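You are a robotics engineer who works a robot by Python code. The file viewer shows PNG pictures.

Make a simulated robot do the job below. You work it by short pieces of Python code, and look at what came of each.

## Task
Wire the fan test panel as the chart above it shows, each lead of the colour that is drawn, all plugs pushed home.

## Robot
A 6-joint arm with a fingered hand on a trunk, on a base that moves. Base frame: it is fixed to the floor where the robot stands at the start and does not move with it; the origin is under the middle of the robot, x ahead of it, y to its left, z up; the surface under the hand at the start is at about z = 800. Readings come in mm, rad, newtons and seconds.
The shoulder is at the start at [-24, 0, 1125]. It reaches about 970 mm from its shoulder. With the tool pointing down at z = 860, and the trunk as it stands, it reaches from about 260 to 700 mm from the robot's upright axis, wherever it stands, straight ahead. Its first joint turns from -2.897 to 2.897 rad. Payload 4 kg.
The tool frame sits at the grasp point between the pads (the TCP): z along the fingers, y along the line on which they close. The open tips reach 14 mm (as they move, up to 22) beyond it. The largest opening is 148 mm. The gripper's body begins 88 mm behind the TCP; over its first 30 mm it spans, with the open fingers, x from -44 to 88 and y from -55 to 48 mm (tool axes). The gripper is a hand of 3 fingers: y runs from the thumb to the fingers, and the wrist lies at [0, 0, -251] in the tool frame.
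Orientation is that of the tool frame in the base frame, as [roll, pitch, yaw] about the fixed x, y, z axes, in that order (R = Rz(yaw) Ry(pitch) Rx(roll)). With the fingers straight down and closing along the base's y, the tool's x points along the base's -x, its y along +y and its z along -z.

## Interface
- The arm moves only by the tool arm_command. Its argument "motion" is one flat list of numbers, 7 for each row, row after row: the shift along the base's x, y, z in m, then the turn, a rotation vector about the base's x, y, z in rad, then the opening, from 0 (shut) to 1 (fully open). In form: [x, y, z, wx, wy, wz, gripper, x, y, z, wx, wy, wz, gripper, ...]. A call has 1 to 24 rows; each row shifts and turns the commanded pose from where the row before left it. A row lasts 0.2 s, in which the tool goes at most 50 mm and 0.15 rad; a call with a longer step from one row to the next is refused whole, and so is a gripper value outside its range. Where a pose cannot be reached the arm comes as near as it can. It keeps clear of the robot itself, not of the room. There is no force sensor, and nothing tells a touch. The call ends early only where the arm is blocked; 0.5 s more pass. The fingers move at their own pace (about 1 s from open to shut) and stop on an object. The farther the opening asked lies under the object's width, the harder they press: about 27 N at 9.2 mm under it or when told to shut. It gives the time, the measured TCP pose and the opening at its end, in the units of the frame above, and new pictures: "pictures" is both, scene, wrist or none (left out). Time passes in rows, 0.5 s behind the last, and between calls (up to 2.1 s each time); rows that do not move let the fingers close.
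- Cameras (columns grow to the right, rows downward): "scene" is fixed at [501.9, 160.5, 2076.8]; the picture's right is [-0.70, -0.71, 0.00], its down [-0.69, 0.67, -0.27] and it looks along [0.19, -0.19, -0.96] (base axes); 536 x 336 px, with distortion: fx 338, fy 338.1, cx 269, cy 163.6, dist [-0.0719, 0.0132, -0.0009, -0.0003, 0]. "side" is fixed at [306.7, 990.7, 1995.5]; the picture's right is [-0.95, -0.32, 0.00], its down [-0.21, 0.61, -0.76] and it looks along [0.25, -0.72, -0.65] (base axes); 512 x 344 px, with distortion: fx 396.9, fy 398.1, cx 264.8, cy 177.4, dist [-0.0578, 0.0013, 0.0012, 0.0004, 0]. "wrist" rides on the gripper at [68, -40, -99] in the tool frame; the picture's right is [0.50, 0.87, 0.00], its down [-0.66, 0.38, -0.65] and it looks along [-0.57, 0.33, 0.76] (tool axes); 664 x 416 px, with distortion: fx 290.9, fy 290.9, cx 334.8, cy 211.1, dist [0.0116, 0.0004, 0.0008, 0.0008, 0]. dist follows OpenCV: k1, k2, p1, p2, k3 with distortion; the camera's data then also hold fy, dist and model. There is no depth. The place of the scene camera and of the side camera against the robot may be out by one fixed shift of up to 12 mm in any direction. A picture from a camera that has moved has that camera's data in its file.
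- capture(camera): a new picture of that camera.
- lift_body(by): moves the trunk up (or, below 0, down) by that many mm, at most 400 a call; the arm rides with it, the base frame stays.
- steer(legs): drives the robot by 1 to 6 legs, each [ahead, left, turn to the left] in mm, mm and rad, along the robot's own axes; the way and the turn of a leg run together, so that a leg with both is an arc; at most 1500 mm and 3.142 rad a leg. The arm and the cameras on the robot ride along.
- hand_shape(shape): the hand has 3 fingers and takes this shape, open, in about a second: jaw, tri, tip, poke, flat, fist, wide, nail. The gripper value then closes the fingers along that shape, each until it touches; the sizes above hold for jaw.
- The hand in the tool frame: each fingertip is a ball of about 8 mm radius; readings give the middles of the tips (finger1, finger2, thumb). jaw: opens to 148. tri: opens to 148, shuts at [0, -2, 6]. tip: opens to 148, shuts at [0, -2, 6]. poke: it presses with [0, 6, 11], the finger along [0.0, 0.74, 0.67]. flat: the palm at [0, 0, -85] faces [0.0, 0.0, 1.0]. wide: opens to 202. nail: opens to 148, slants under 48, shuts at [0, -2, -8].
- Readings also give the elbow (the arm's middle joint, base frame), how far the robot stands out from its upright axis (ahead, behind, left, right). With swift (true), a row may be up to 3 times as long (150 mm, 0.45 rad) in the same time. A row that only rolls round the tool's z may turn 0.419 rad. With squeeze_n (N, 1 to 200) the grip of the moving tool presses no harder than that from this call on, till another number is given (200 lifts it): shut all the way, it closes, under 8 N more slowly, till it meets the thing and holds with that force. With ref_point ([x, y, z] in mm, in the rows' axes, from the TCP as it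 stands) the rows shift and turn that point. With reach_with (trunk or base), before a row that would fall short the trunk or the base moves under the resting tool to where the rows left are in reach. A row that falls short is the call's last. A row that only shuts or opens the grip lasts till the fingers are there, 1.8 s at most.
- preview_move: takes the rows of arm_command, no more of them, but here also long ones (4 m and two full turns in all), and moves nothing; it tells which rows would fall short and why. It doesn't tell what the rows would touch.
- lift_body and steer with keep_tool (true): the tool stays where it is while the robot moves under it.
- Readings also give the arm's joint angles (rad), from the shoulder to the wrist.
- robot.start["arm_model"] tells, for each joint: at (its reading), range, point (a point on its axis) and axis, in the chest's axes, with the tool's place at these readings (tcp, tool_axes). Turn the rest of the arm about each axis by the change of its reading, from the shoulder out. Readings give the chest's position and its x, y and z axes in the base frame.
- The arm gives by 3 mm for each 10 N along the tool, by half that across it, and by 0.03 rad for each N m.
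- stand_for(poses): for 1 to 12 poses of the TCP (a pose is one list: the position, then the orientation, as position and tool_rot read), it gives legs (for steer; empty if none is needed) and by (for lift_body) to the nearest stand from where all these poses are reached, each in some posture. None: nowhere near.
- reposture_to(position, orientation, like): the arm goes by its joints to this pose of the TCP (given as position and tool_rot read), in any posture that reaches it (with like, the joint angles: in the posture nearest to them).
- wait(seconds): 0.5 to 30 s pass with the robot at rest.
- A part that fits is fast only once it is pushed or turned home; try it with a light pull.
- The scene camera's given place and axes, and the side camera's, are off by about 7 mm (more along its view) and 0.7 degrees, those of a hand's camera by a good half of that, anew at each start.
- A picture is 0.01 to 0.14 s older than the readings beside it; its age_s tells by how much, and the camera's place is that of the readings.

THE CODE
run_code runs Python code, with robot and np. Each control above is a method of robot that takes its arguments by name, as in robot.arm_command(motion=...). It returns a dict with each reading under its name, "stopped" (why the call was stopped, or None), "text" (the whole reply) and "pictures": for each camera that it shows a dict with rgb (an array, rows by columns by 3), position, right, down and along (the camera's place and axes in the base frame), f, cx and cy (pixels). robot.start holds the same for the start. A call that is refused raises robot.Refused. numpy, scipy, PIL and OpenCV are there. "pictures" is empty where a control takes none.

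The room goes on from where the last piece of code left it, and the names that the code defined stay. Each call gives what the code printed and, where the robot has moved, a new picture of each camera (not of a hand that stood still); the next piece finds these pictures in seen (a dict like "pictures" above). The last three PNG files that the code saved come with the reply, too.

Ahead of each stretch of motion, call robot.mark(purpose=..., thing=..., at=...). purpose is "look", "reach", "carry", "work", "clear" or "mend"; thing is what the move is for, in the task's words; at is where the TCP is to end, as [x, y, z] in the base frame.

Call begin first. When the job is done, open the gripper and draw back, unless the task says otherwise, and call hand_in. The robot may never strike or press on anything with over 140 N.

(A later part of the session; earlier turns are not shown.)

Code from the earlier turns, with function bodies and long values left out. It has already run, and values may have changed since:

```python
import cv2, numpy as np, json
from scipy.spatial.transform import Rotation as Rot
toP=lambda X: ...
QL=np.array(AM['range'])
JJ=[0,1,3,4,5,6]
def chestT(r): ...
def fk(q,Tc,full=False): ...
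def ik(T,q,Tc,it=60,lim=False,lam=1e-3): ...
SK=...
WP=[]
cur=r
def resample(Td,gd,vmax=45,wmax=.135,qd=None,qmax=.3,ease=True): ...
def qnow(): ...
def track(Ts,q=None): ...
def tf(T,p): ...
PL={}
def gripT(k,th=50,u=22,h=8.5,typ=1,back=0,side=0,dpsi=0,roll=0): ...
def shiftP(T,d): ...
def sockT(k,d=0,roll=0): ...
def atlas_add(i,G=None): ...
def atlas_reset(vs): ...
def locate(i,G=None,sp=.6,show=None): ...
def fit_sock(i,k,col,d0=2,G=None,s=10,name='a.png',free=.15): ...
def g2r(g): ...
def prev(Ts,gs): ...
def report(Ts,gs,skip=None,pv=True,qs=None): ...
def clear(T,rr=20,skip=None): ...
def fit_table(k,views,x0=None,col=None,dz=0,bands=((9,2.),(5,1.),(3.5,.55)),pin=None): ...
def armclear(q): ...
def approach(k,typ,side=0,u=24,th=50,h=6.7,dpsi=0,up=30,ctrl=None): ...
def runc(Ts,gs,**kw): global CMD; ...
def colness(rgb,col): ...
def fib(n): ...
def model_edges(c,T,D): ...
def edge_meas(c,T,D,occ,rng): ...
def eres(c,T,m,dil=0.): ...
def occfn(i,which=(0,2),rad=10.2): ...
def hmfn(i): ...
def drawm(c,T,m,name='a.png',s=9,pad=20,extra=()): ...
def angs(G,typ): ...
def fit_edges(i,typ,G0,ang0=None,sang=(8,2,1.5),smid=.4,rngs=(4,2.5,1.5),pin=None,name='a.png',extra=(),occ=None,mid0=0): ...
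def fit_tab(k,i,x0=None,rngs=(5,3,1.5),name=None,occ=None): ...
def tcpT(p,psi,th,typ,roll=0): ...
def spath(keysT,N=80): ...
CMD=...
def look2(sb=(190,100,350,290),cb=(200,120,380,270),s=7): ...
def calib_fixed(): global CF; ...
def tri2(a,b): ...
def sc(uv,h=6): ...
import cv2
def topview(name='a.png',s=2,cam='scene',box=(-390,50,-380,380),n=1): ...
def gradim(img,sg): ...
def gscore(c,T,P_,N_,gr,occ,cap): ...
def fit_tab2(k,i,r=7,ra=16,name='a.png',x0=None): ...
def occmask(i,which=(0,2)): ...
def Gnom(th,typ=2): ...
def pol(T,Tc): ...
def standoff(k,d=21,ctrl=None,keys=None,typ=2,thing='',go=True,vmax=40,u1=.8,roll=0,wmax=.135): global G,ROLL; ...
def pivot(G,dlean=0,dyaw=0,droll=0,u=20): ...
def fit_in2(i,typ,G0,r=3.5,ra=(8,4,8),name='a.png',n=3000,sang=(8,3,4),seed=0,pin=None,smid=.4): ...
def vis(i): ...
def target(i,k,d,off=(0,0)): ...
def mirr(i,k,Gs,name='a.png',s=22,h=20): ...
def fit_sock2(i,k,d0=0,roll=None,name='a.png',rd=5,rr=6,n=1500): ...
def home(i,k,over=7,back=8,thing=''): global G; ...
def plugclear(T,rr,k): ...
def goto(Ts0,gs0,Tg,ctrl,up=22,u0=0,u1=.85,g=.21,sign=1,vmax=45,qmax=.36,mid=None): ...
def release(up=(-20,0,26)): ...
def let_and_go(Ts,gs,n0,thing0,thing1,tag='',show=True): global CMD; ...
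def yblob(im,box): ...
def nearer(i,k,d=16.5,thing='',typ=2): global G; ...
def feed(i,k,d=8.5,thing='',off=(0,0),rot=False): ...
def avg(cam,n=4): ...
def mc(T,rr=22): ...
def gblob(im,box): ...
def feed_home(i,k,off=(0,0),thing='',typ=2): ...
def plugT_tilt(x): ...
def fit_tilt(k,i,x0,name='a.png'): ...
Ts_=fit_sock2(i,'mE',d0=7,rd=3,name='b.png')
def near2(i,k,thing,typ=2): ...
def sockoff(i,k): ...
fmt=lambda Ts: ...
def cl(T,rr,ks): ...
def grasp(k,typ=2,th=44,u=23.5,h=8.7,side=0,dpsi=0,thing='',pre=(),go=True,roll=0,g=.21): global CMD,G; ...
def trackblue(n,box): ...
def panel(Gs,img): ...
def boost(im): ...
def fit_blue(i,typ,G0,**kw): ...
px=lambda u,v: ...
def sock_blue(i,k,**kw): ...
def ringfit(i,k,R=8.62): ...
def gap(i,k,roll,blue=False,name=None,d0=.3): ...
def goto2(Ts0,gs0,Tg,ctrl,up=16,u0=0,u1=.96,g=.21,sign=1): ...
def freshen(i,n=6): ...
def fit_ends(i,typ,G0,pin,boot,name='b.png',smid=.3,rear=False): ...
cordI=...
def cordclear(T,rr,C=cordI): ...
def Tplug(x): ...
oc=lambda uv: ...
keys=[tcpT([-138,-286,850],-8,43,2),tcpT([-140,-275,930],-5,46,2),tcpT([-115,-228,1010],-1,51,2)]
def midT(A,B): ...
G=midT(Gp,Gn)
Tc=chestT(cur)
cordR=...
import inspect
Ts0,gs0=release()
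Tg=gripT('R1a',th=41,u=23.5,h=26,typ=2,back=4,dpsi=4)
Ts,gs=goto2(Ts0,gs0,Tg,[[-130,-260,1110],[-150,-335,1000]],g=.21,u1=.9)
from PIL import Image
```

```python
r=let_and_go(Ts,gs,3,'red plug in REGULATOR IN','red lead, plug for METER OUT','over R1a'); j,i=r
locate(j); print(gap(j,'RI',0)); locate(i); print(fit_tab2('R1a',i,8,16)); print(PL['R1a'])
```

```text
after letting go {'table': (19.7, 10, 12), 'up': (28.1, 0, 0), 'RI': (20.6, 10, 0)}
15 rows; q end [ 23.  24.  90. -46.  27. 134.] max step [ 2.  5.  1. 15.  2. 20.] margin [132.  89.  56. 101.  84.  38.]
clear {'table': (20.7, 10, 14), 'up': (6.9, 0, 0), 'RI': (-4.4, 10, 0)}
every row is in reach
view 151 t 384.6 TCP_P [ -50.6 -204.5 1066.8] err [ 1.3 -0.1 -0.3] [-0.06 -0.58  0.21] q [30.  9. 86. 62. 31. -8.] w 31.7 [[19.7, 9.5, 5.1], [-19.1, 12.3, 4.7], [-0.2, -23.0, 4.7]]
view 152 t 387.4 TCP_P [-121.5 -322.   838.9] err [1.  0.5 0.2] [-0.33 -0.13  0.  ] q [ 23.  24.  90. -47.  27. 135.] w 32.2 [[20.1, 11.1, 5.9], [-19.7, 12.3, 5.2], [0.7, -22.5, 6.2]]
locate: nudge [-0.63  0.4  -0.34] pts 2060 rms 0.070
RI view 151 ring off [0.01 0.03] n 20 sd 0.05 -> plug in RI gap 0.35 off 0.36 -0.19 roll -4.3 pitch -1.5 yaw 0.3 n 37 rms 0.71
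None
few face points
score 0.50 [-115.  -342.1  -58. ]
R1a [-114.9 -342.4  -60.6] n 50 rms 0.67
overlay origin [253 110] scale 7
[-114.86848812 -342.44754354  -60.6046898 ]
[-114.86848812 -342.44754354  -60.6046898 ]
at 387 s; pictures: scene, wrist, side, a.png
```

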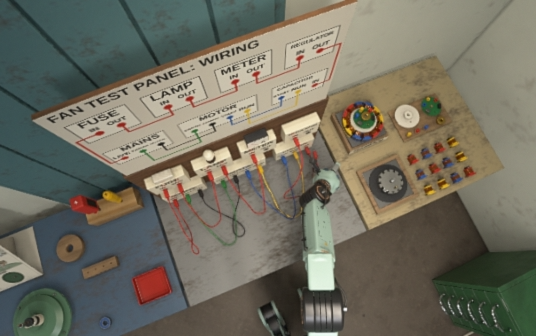

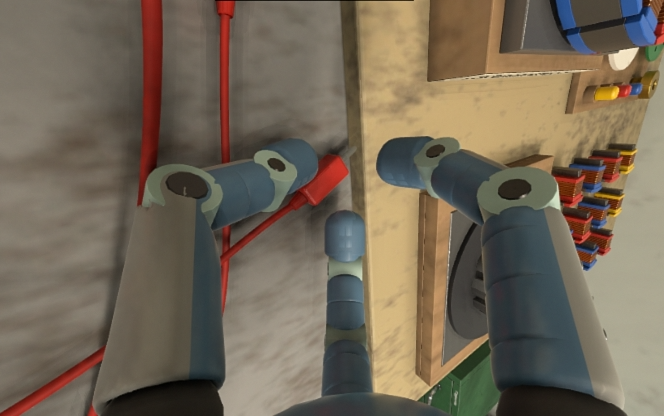

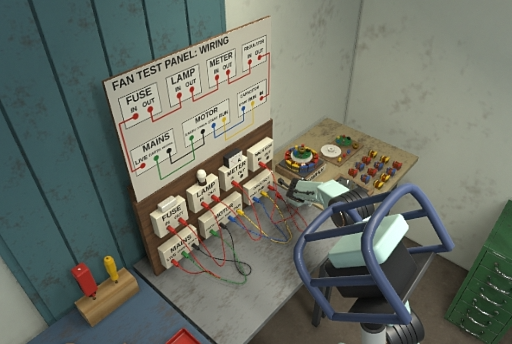

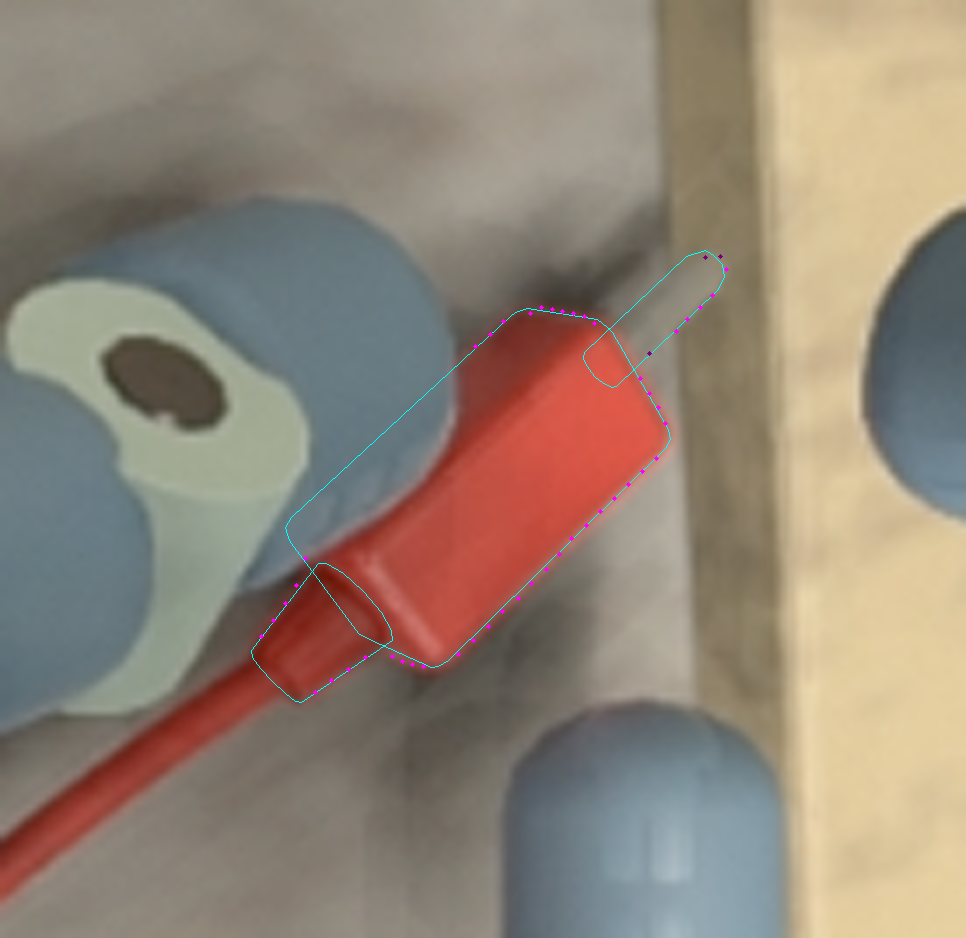

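```python
for th_,dp in ((41,3),(42,2),(43,0),(43,3)):
    T0=gripT('R1a',th=th_,u=24,h=8.7,typ=2,dpsi=dp)
    print(th_,dp,np.round(toP(T0[:3,3]),1),clear(T0,23),cordclear(T0,23,cordI),cordclear(T0,23,cordR),pol(T0,chestT(cur)))
    tips=np.array(cur['fingertips']); print(np.round(toP(tf(T0,tips)),1))
print(np.round(cordR)); print(np.round(cordI))
grasp('R1a',typ=2,th=42,u=24,h=8.7,dpsi=2,go=False)
topview('a.png',1.5,'scene',None,1) if False else None
```

```text
41 3 [-124.2 -325.3  821.4] {'table': (2.4, 10), 'low': (64.4, 34), 'up': (92.2, 34), 'board': (100.4, 34), 'right': (48.6, 2), 'cI': (51.9, 34), 'mC': (240.2, 33), 'cR': (58.3, 34), 'neut': (346.6, 33), 'earth': (387.7, 33), 'mE': (274.8, 33), 'live': (430.2, 33), 'FI': (398.0, 33), 'FO': (354.0, 33), 'LI': (264.1, 33), 'mR': (168.1, 34), 'cS': (86.7, 34), 'mS': (210.0, 33), 'MI': (153.9, 33), 'LO': (224.8, 33), 'RI': (89.4, 34)} (4.3, 24, 6) (33.7, 25, 11) X29/34/175
[[-112.5 -343.   832. ]
 [-144.1 -332.2  810.3]
 [-109.6 -311.3  809.7]]
42 2 [-124.4 -325.2  821.5] {'table': (2.3, 10), 'low': (64.3, 34), 'up': (92.6, 34), 'board': (100.3, 34), 'right': (49.1, 2), 'cI': (51.4, 34), 'mC': (235.6, 33), 'cR': (57.4, 34), 'neut': (341.6, 33), 'earth': (382.8, 33), 'mE': (270.0, 33), 'live': (425.2, 33), 'FI': (393.7, 33), 'FO': (349.9, 33), 'LI': (260.1, 33), 'mR': (166.9, 34), 'cS': (85.6, 34), 'mS': (205.7, 33), 'MI': (151.1, 33), 'LO': (221.1, 33), 'RI': (89.5, 34)} (3.9, 24, 6) (33.5, 25, 11) X29/34/175
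[[-113.1 -342.9  832.4]
 [-144.3 -331.9  810.3]
 [-109.5 -311.6  809.7]]
43 0 [-124.7 -325.1  821.5] {'table': (2.3, 10), 'low': (62.9, 34), 'up': (92.0, 34), 'board': (98.9, 34), 'right': (49.4, 2), 'cI': (50.0, 34), 'mC': (228.4, 33), 'cR': (56.0, 34), 'neut': (334.3, 33), 'earth': (375.5, 33), 'mE': (262.7, 33), 'live': (418.0, 33), 'FI': (387.1, 33), 'FO': (343.3, 33), 'LI': (253.6, 33), 'mR': (166.1, 34), 'cS': (84.4, 34), 'mS': (198.8, 33), 'MI': (145.3, 33), 'LO': (214.6, 33), 'RI': (89.4, 34)} (3.1, 24, 6) (34.2, 25, 11) X29/34/175
[[-114.1 -343.   832.9]
 [-144.7 -331.3  810.3]
 [-109.1 -312.2  809.7]]
43 3 [-124.5 -325.   821.5] {'table': (2.3, 10), 'low': (66.6, 34), 'up': (94.8, 34), 'board': (102.6, 34), 'right': (50.0, 2), 'cI': (52.6, 34), 'mC': (235.9, 33), 'cR': (57.4, 34), 'neut': (341.4, 33), 'earth': (382.4, 33), 'mE': (270.1, 33), 'live': (424.7, 33), 'FI': (394.2, 33), 'FO': (350.5, 33), 'LI': (261.4, 33), 'mR': (165.0, 34), 'cS': (84.5, 34), 'mS': (206.3, 33), 'MI': (154.0, 33), 'LO': (222.8, 33), 'RI': (90.2, 34)} (3.7, 24, 7) (31.6, 25, 11) X29/34/175
[[-113.  -342.3  832.9]
 [-144.2 -332.2  810.3]
 [-109.6 -311.3  809.7]]
[[ -36. -206. 1028.]
 [ -60. -204. 1022.]
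 [ -80. -200. 1005.]
 [ -95. -195.  980.]
 [-102. -187.  950.]
 [-106. -176.  920.]
 [-112. -160.  890.]
 [-120. -140.  865.]
 [-135. -125.  845.]
 [-150. -150.  835.]
 [-153. -200.  828.]
 [-150. -240.  818.]]
[[ -36. -263.  868.]
 [ -48. -262.  866.]
 [ -60. -261.  862.]
 [ -70. -259.  857.]
 [ -80. -256.  851.]
 [ -90. -254.  845.]
 [-100. -251.  838.]
 [-115. -247.  829.]
 [-130. -242.  820.]
 [-145. -237.  812.]
 [-160. -231.  807.]]
6 rows; q end [ 43. 104.  42.  37.  27. 173.] max step [20. 76. 42. 86.  1. 35.] margin [121.  14.  40. 124.  88.  -1.]
clear {'table': (0.3, 10, 3)}
every row is in reach
at 387 s; pictures: scene, wrist, side
```

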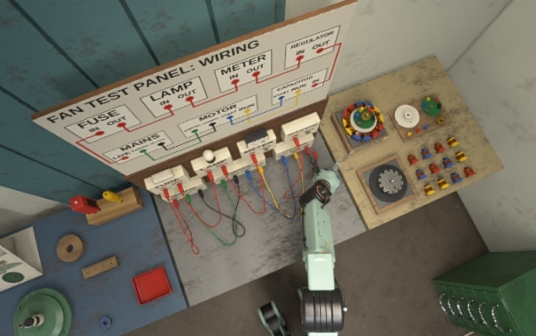

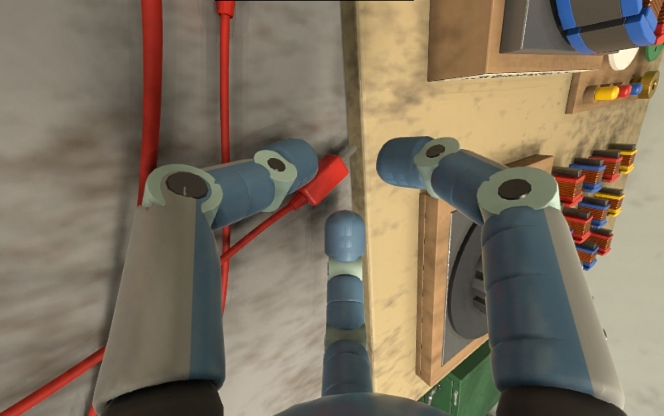

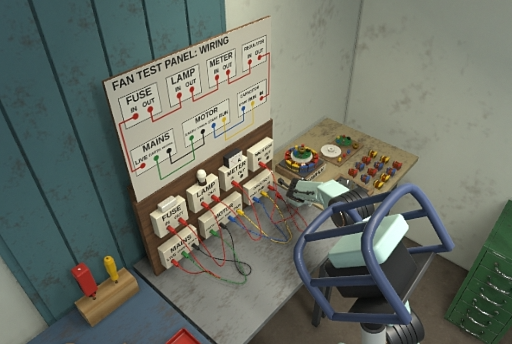

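```python
print(cur['text']); print(JJ, np.degrees(QL))
```

```text
t: 387.4
position: [560.3, -227.9, 838.6]
tool_rot: [2.726, -0.607, -0.747]
grip_width: 32.2
shape: jaw
fingertips: [[20.1, 11.1, 5.9], [-19.7, 12.3, 5.2], [0.7, -22.5, 6.2]]
joint angles: [0.394, 0.424, 0.0, 1.576, -0.812, 0.464, 2.358]
elbow: [329.5, 160.1, 1199.7]
joints allow a turn about the tool's z of: [0.524, -5.411]
trunk travel left (down, up): [-78.0, 239.0]
robot x, y, heading: [161.6, 304.9, -0.388]
stands out: [637.0, 317.0, 332.0, 375.0]
chest position: [105.4, 325.2, 931.4]
chest axes: [[0.9022, -0.3678, -0.2254], [0.3775, 0.926, 0.0], [0.2087, -0.0851, 0.9743]]
[0, 1, 3, 4, 5, 6] [[-164.00000153  164.00000153]
 [ -84.00019643  118.00008495]
 [   0.            0.        ]
 [   2.00019566  146.99977079]
 [-164.00000153  164.00000153]
 [-115.00007793  115.00007793]
 [-172.00021122  172.00021122]]
at 387 s; pictures: none, as the robot has not moved
```

```python
import re,types
names=['T0','tips','th_','dp','f','c','p','r','T']
for n,fn in list(globals().items()):
    if isinstance(fn,types.FunctionType):
        def allnames(co):
            s=set(co.co_names)
            for k in co.co_consts:
                if isinstance(k,types.CodeType): s|=allnames(k)
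            return s
        u=[x for x in names if x in allnames(fn.__code__) and x!='T']
        if u: print(n,u)
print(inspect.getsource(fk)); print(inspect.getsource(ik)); print(robot.start['arm_model'])
```

```text
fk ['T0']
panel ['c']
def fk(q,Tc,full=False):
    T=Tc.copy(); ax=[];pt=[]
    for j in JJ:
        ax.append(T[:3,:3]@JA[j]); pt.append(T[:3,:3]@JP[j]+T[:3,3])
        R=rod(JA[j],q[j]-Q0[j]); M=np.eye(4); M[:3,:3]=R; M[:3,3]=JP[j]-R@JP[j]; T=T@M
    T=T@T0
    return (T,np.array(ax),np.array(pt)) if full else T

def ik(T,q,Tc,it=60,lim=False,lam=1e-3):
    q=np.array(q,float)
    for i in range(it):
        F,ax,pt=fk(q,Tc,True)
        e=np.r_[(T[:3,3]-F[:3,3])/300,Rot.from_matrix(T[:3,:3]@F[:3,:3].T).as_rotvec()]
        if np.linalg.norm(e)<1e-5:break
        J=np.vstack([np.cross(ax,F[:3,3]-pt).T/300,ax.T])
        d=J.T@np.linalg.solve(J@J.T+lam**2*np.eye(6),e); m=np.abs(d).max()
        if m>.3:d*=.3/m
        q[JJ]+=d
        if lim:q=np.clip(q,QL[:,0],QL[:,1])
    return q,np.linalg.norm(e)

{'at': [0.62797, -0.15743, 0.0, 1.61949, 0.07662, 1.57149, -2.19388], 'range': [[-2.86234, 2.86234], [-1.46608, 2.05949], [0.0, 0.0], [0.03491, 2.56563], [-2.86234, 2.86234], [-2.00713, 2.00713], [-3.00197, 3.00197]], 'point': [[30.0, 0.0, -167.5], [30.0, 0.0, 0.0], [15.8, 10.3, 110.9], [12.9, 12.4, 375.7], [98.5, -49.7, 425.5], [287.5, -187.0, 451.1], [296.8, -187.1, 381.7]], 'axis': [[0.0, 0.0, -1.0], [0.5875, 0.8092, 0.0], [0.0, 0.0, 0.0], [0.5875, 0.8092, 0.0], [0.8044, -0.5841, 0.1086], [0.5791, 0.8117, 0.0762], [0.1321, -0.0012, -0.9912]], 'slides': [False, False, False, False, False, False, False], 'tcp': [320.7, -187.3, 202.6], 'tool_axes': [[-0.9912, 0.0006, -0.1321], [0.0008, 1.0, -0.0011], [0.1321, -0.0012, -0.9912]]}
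at 387 s; pictures: none, as the robot has not moved
```

```python
am=robot.start['arm_model']
T0=np.eye(4); T0[:3,:3]=Rot.from_matrix(np.array(am['tool_axes']).T).as_matrix(); T0[:3,3]=am['tcp']
F_=fk(qnow(),chestT(cur)); print(F_[:3,3],cur['position'],np.degrees(Rot.from_matrix(F_[:3,:3]@Rot.from_euler('xyz',cur['tool_rot']).as_matrix().T).magnitude()))
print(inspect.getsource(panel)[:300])
grasp('R1a',typ=2,th=42,u=24,h=8.7,dpsi=2,go=False)
topview('a.png',2,'scene',(-330,30,-380,0),3)
```

```text
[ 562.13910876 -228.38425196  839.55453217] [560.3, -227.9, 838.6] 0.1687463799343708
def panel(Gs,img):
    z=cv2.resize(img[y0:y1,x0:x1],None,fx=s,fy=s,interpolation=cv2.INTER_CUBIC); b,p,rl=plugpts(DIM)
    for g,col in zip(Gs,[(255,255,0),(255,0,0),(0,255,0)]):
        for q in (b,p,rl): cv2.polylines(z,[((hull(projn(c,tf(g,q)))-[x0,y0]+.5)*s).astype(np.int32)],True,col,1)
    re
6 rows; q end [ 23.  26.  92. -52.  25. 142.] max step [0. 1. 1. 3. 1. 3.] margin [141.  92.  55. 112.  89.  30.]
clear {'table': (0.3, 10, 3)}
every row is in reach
at 387 s; pictures: scene, wrist, side, a.png
```

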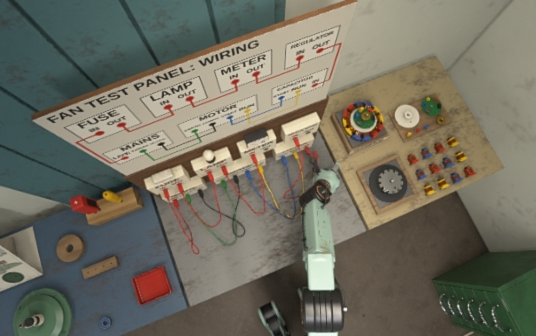

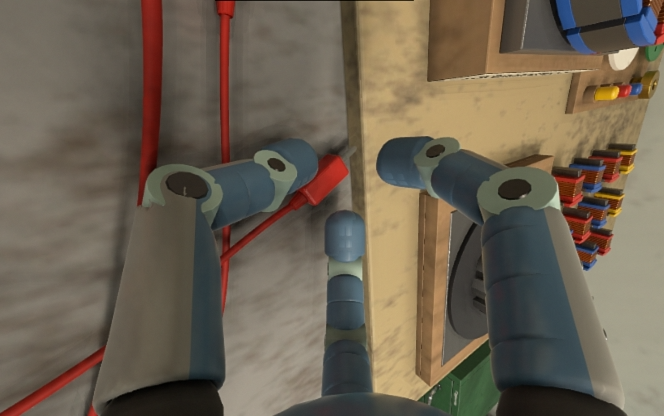

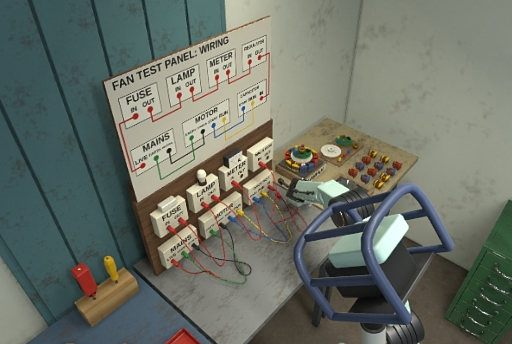

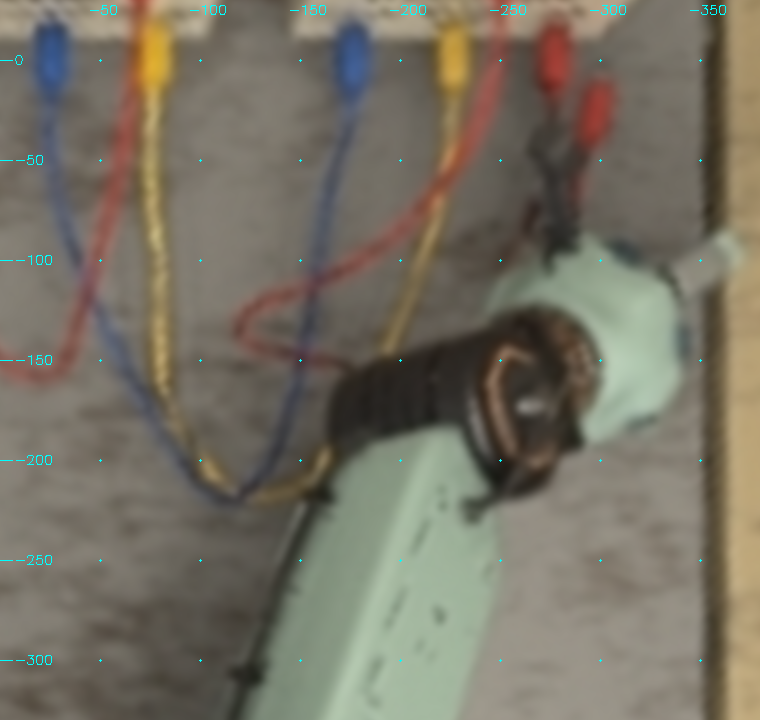

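```python
th='red lead, plug for METER OUT'
i=grasp('R1a',typ=2,th=42,u=24,h=8.7,dpsi=2,thing=th,g=.21)
print(np.round(G,2))
```

```text
6 rows; q end [ 23.  26.  92. -52.  25. 142.] max step [0. 1. 1. 3. 1. 3.] margin [141.  92.  55. 112.  89.  30.]
clear {'table': (0.3, 10, 3)}
every row is in reach
view 153 t 389.1 TCP_P [-124.3 -325.9  819.3] err [ 1.1 -0.3  3. ] [-0.33 -0.59  0.15] q [ 23.  26.  92. -54.  24. 143.] w 17.2 [[3.0, 2.4, -2.7], [-9.7, 7.9, 4.2], [0.1, -12.4, 4.4]]
[[-18.   -0.7  23.5]
 [-19.1 -11.8  12.8]
 [-21.   10.6  11.7]]
score 0.49 [41.1  2.4 -1.7]
in hand: lean,roll,yaw [43.   3.6 -0.1] tips in plug [[-19.3, -0.3, 16.1], [-20.7, -10.7, 4.7], [-21.7, 11.8, 4.9]] pin tip [14.31  9.66 31.78] n 35 rms 0.82
overlay origin [285 122] scale 9
[[ 0.63  0.46  0.62  5.44]
 [ 0.36 -0.89  0.29  4.56]
 [ 0.68  0.04 -0.73 22.23]
 [ 0.    0.    0.    1.  ]]
at 389 s; pictures: scene, wrist, side, a.png
```

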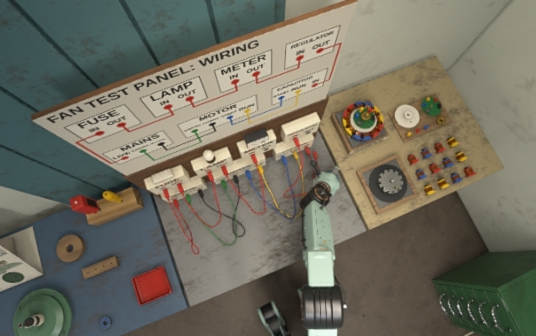

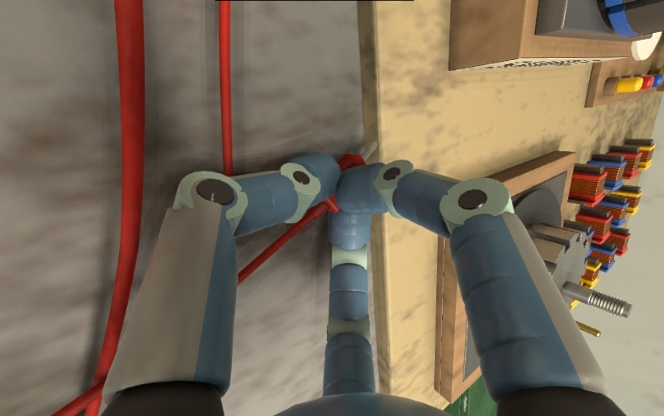

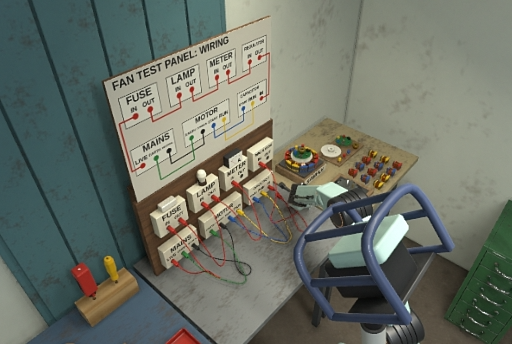

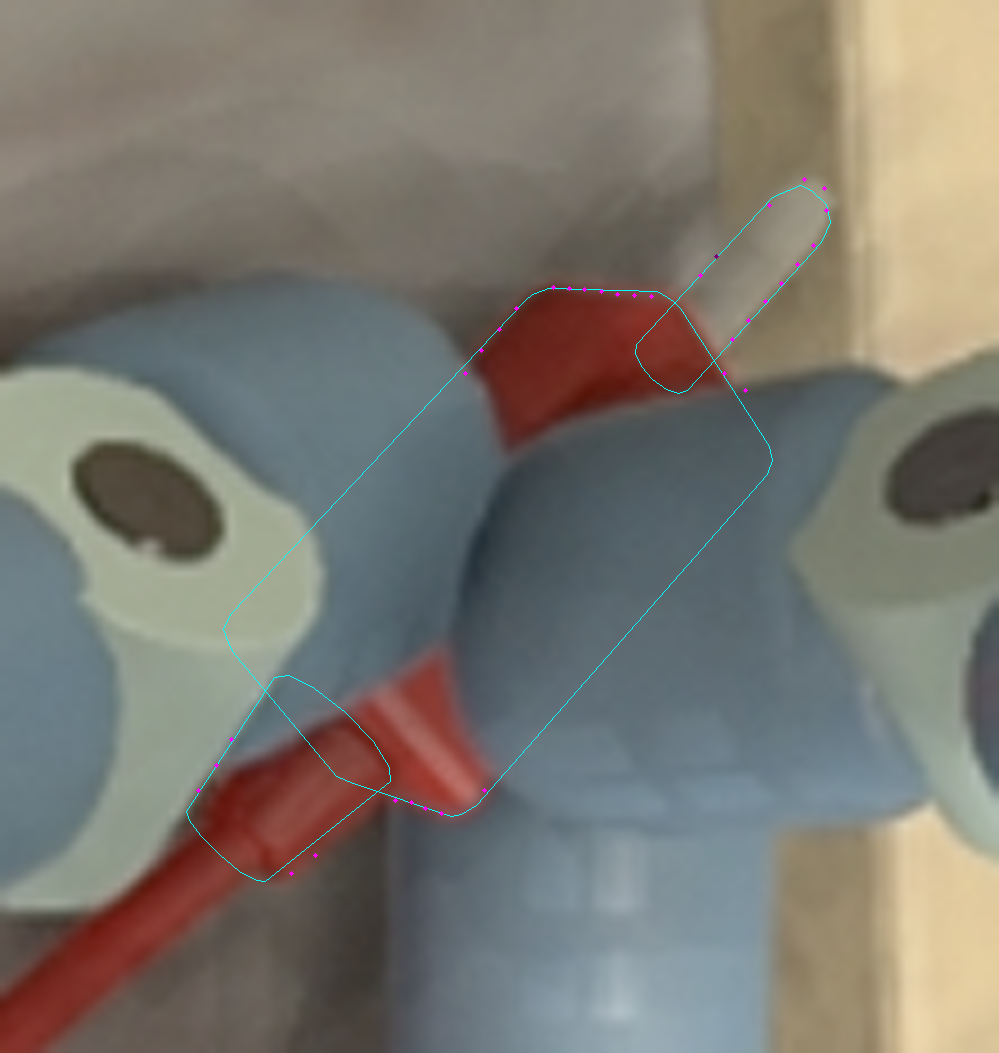

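```python
print(WP[152].keys())
A=[]
for k_ in (152,153):
    im=WP[k_]['rgb'] if 'rgb' in WP[k_] else WP[k_]['pic']['rgb']
    A.append(cv2.resize(im[230:416,0:300],None,fx=3,fy=3,interpolation=cv2.INTER_CUBIC))
Image.fromarray(np.vstack(A)).save('a.png')
Gt=G.copy(); G=pivot(Gt,8)
keys=[tcpT([-140,-316,860],-55,42,2,0),tcpT([-175,-280,960],-40,42,2,0),tcpT([-175,-200,1035],-18,42,2,4),tcpT([-115,-115,1050],-2,47,2,9)]
standoff('MO',d=22,keys=keys,typ=2,thing=th,roll=10,vmax=40,wmax=.148,go=False)
Te_=sockT('MO',22,10)@np.linalg.inv(G); Td_=spath([CMD]+keys+[shiftP(Te_,[-12,0,0])]); Ts_,_=resample(Td_,np.zeros(len(Td_)),vmax=40,wmax=.148,qd=track(Td_))
for T_,q_ in zip(Ts_,track(Ts_)): print(np.round(toP(T_[:3,3])),np.round(np.degrees(q_[JJ])),cordclear(T_,14,cordR),cordclear(T_,14,cordI),np.round(toP(tf(T_@G,[14,0,0]))))
for ro in (0,5,10,15,20):
    Th_=sockT('MO',0,ro)@np.linalg.inv(G); c_=clear(Th_,14); print(ro,{k:v for k,v in c_.items() if v[0]<25},pol(Th_,chestT(cur)),cordclear(Th_,14,cordR))
```

```text
dict_keys(['cam', 'r', 'tag', 'fit'])
Traceback (most recent call last):
  File "code239", line 4, in <module>
    im=WP[k_]['rgb'] if 'rgb' in WP[k_] else WP[k_]['pic']['rgb']
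                                             ~~~~~~^^^^^^^
KeyError: 'pic'
at 389 s; pictures: none, as the robot has not moved
```

```python
A_=[]
for k_ in (152,153):
    im_=WP[k_]['cam']['rgb']
    A_.append(cv2.resize(im_[230:416,0:300],None,fx=3,fy=3,interpolation=cv2.INTER_CUBIC))
Image.fromarray(np.vstack(A_)).save('a.png')
Gt=G.copy(); G=pivot(Gt,8)
keys=[tcpT([-140,-316,860],-55,42,2,0),tcpT([-175,-280,960],-40,42,2,0),tcpT([-175,-200,1035],-18,42,2,4),tcpT([-115,-115,1050],-2,47,2,9)]
standoff('MO',d=22,keys=keys,typ=2,thing=th,roll=10,vmax=40,wmax=.148,go=False)
Te_=sockT('MO',22,10)@np.linalg.inv(G); Td_=spath([CMD]+keys+[shiftP(Te_,[-12,0,0])]); Ts_,_=resample(Td_,np.zeros(len(Td_)),vmax=40,wmax=.148,qd=track(Td_))
for T_,q_ in zip(Ts_,track(Ts_)): print(np.round(toP(T_[:3,3])),np.round(np.degrees(q_[JJ])),cordclear(T_,14,cordR),cordclear(T_,14,cordI),np.round(toP(tf(T_@G,[14,0,0]))))
for ro in (0,5,10,15,20):
    Th_=sockT('MO',0,ro)@np.linalg.inv(G); c_=clear(Th_,14); print(ro,{k:v for k,v in c_.items() if v[0]<25},pol(Th_,chestT(cur)),cordclear(Th_,14,cordR))
# globals used by helpers that I may have overwritten
used=set()
for n_,fn_ in list(globals().items()):
    if isinstance(fn_,types.FunctionType):
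        import dis
        def gl(co):
            s_={x.argval for x in dis.get_instructions(co) if x.opname=='LOAD_GLOBAL'}
            for k in co.co_consts:
                if isinstance(k,types.CodeType): s_|=gl(k)
            return s_
        used|={x for x in gl(fn_.__code__) if x in globals() and not callable(globals()[x]) and not isinstance(globals()[x],types.ModuleType)}
print(sorted(used))
```

```text
at home {'table': (219.2, 12), 'low': (91.7, 10), 'up': (2.0, 0), 'board': (38.0, 0), 'right': (266.0, 14), 'cI': (184.0, 14), 'mC': (182.4, 22), 'cR': (161.8, 13), 'neut': (275.5, 24), 'earth': (314.1, 24), 'mE': (210.7, 22), 'live': (355.0, 24), 'FI': (294.4, 24), 'FO': (246.8, 24), 'LI': (146.0, 24), 'mR': (150.1, 10), 'cS': (147.4, 12), 'mS': (162.8, 20), 'MI': (8.2, 22), 'LO': (99.7, 24), 'RI': (47.8, 14)} 36/50/17
15 rows; q end [21.  9. 86. 53. 36. 13.] max step [ 3.  5.  4. 13.  4. 17.] margin [134.  79.  45. 109.  79.  35.]
clear {'table': (21.9, 10, 0), 'up': (24.0, 0, 14), 'MI': (19.0, 21, 14)}
every row is in reach
[-133. -322.  838.] [ 23.  23.  94. -50.  24. 137.] (35.5, 24, 11) (13.9, 24, 7) [-115. -350.  821.]
[-145. -312.  873.] [ 24.  17.  97. -44.  23. 128.] (21.9, 34, 3) (44.4, 23, 6) [-126. -340.  857.]
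[-158. -302.  908.] [ 25.  12.  99. -34.  22. 115.] (34.1, 34, 2) (75.7, 22, 6) [-137. -329.  892.]
[-169. -291.  939.] [ 27.   7. 101. -22.  21.  98.] (58.6, 34, 2) (105.9, 20, 5) [-146. -315.  923.]
[-176. -278.  964.] [ 28.   4. 102.  -9.  22.  82.] (77.8, 24, 4) (127.5, 20, 5) [-151. -300.  947.]
[-180. -259.  988.] [ 29.   0. 102.   4.  24.  65.] (80.4, 22, 3) (150.2, 20, 5) [-152. -279.  971.]
[-180. -232. 1015.] [ 29.  -3. 102.  16.  29.  50.] (79.6, 20, 3) (177.6, 20, 5) [-150. -248.  998.]
[-175. -202. 1034.] [ 30.  -4. 101.  27.  33.  36.] (80.7, 0, 2) (196.9, 10, 4) [-144. -213. 1017.]
[-162. -169. 1043.] [ 28.  -5. 100.  36.  36.  26.] (77.4, 0, 2) (206.5, 10, 4) [-129. -175. 1027.]
[-141. -137. 1048.] [26. -3. 99. 40. 36. 21.] (79.7, 10, 2) (215.8, 10, 3) [-107. -140. 1033.]
[-111. -114. 1050.] [23. -0. 95. 45. 36. 17.] (76.7, 12, 2) (217.9, 12, 2) [ -76. -114. 1036.]
[ -74. -105. 1044.] [22.  4. 91. 51. 36. 13.] (63.0, 14, 2) (207.8, 13, 2) [ -39. -104. 1032.]
[ -56. -106. 1040.] [22.  7. 89. 55. 35. 11.] (50.6, 14, 2) (197.6, 14, 1) [ -20. -104. 1028.]
0 {'up': (2.0, 0), 'MI': (5.5, 22)} 30/38/21 (48.8, 14, 1)
5 {'up': (2.0, 0), 'MI': (6.7, 22)} 33/45/18 (46.6, 14, 1)
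10 {'up': (2.0, 0), 'MI': (8.2, 22)} 36/50/17 (44.9, 14, 1)
15 {'up': (2.0, 0), 'MI': (10.1, 22)} 39/56/15 (43.8, 14, 1)
20 {'up': (2.0, 0), 'MI': (12.2, 22)} 42/60/15 (43.2, 14, 1)
['AMOD', 'AR', 'ATL', 'Ayy', 'Azz', 'BOX', 'CF', 'CMD', 'DIM', 'DZ', 'FB', 'FM', 'G', 'GH', 'GT', 'HE', 'HN', 'INS', 'JA', 'JJ', 'JP', 'LOG', 'MODS', 'N0', 'OBS0', 'OFF', 'OP', 'PAIR', 'PL', 'Q0', 'QL', 'ROLL', 'RP', 'R_down', 'S0', 'SK', 'SKN', 'SOBS', 'SP', 'T0', 'TM', 'WP', 'ZT', 'c', 'cams', 'cur', 'keys', 'occ', 'robot', 's', 'sph', 'x0', 'x1', 'y0', 'y1', 'yawP']
at 389 s; pictures: scene, wrist, side, a.png
```

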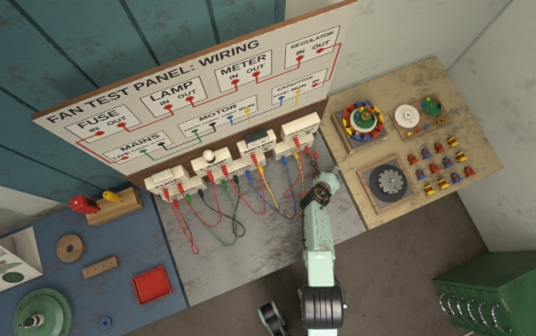

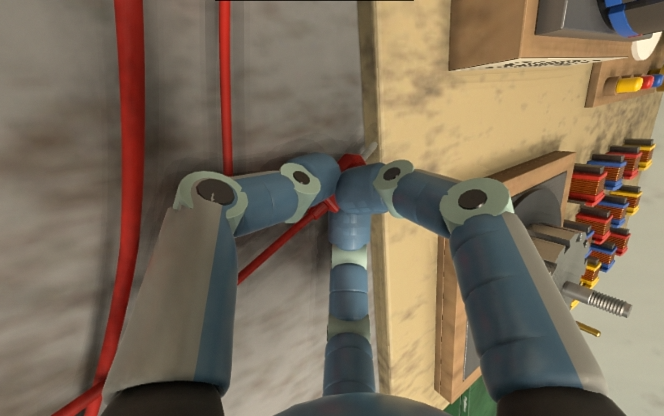

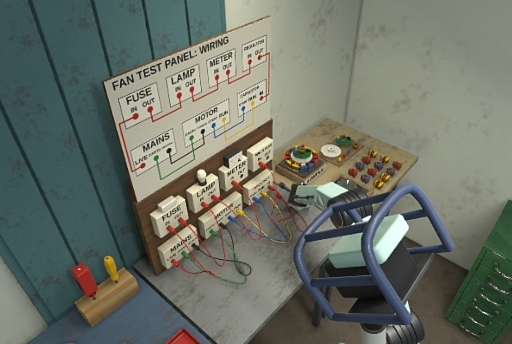

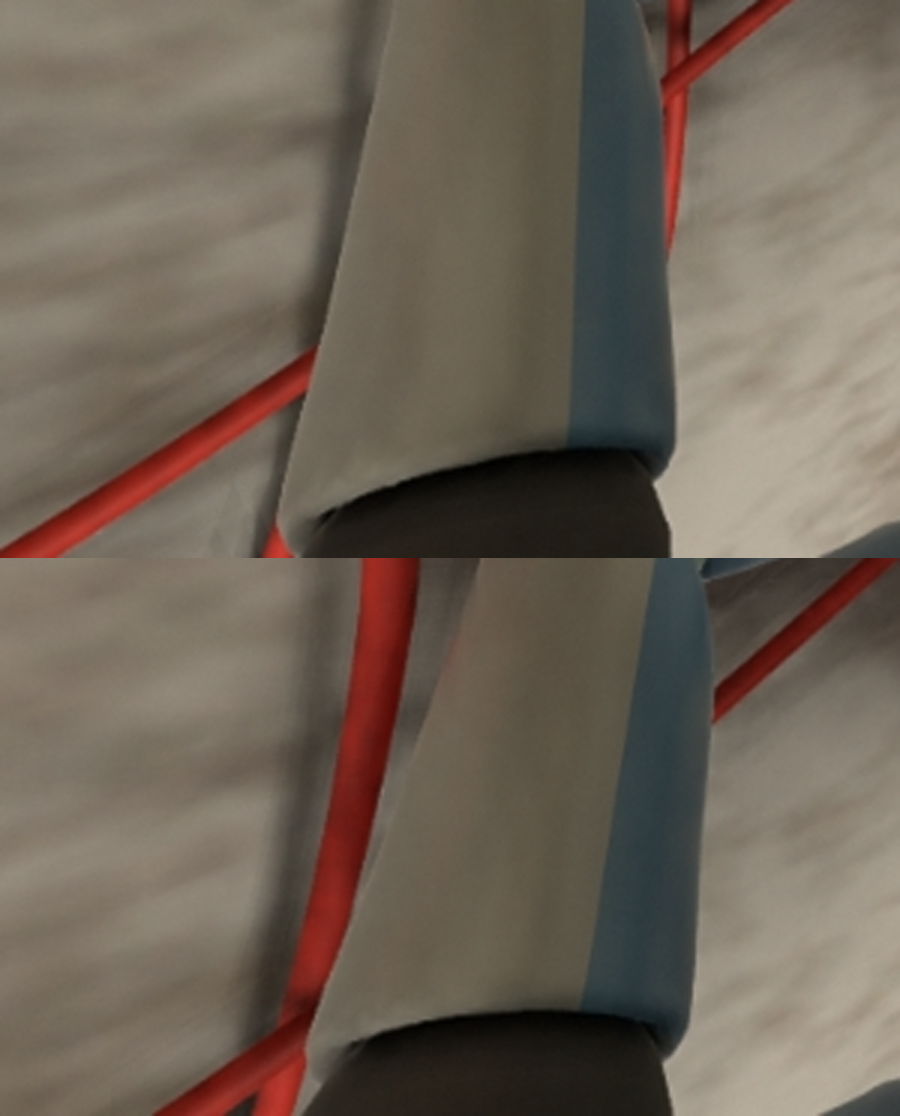

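```python
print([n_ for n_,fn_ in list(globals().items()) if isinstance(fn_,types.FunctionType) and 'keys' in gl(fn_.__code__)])
i=standoff('MO',d=22,keys=keys,typ=2,thing=th,roll=10,vmax=40,wmax=.148)
print(ringfit(i,'MO')); print(SK['MO'])
```

```text
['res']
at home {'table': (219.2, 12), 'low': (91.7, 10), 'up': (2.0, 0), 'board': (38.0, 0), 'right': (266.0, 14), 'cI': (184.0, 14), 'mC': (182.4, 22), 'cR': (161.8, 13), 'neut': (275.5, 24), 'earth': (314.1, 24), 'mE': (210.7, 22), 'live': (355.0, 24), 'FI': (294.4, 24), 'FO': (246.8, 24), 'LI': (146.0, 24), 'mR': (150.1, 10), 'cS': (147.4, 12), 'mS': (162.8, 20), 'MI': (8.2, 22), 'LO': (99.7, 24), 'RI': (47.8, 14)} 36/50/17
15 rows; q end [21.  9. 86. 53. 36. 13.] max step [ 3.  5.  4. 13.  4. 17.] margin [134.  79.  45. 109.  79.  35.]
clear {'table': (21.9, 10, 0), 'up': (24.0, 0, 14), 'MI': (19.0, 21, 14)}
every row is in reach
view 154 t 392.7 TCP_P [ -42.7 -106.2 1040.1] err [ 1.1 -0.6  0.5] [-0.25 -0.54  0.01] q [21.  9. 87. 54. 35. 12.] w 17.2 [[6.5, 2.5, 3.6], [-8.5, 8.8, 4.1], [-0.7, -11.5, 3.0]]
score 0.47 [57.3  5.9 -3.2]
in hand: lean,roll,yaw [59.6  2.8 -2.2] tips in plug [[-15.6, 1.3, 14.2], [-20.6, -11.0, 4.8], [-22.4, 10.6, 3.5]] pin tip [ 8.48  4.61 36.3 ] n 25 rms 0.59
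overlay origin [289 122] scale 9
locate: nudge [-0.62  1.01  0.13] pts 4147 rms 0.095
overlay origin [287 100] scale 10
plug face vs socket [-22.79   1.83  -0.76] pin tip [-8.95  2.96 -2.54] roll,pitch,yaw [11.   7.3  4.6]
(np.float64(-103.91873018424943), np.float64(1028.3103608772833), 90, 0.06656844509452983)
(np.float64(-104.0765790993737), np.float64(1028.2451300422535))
at 393 s; pictures: scene, wrist, side, b.png, a.png
```

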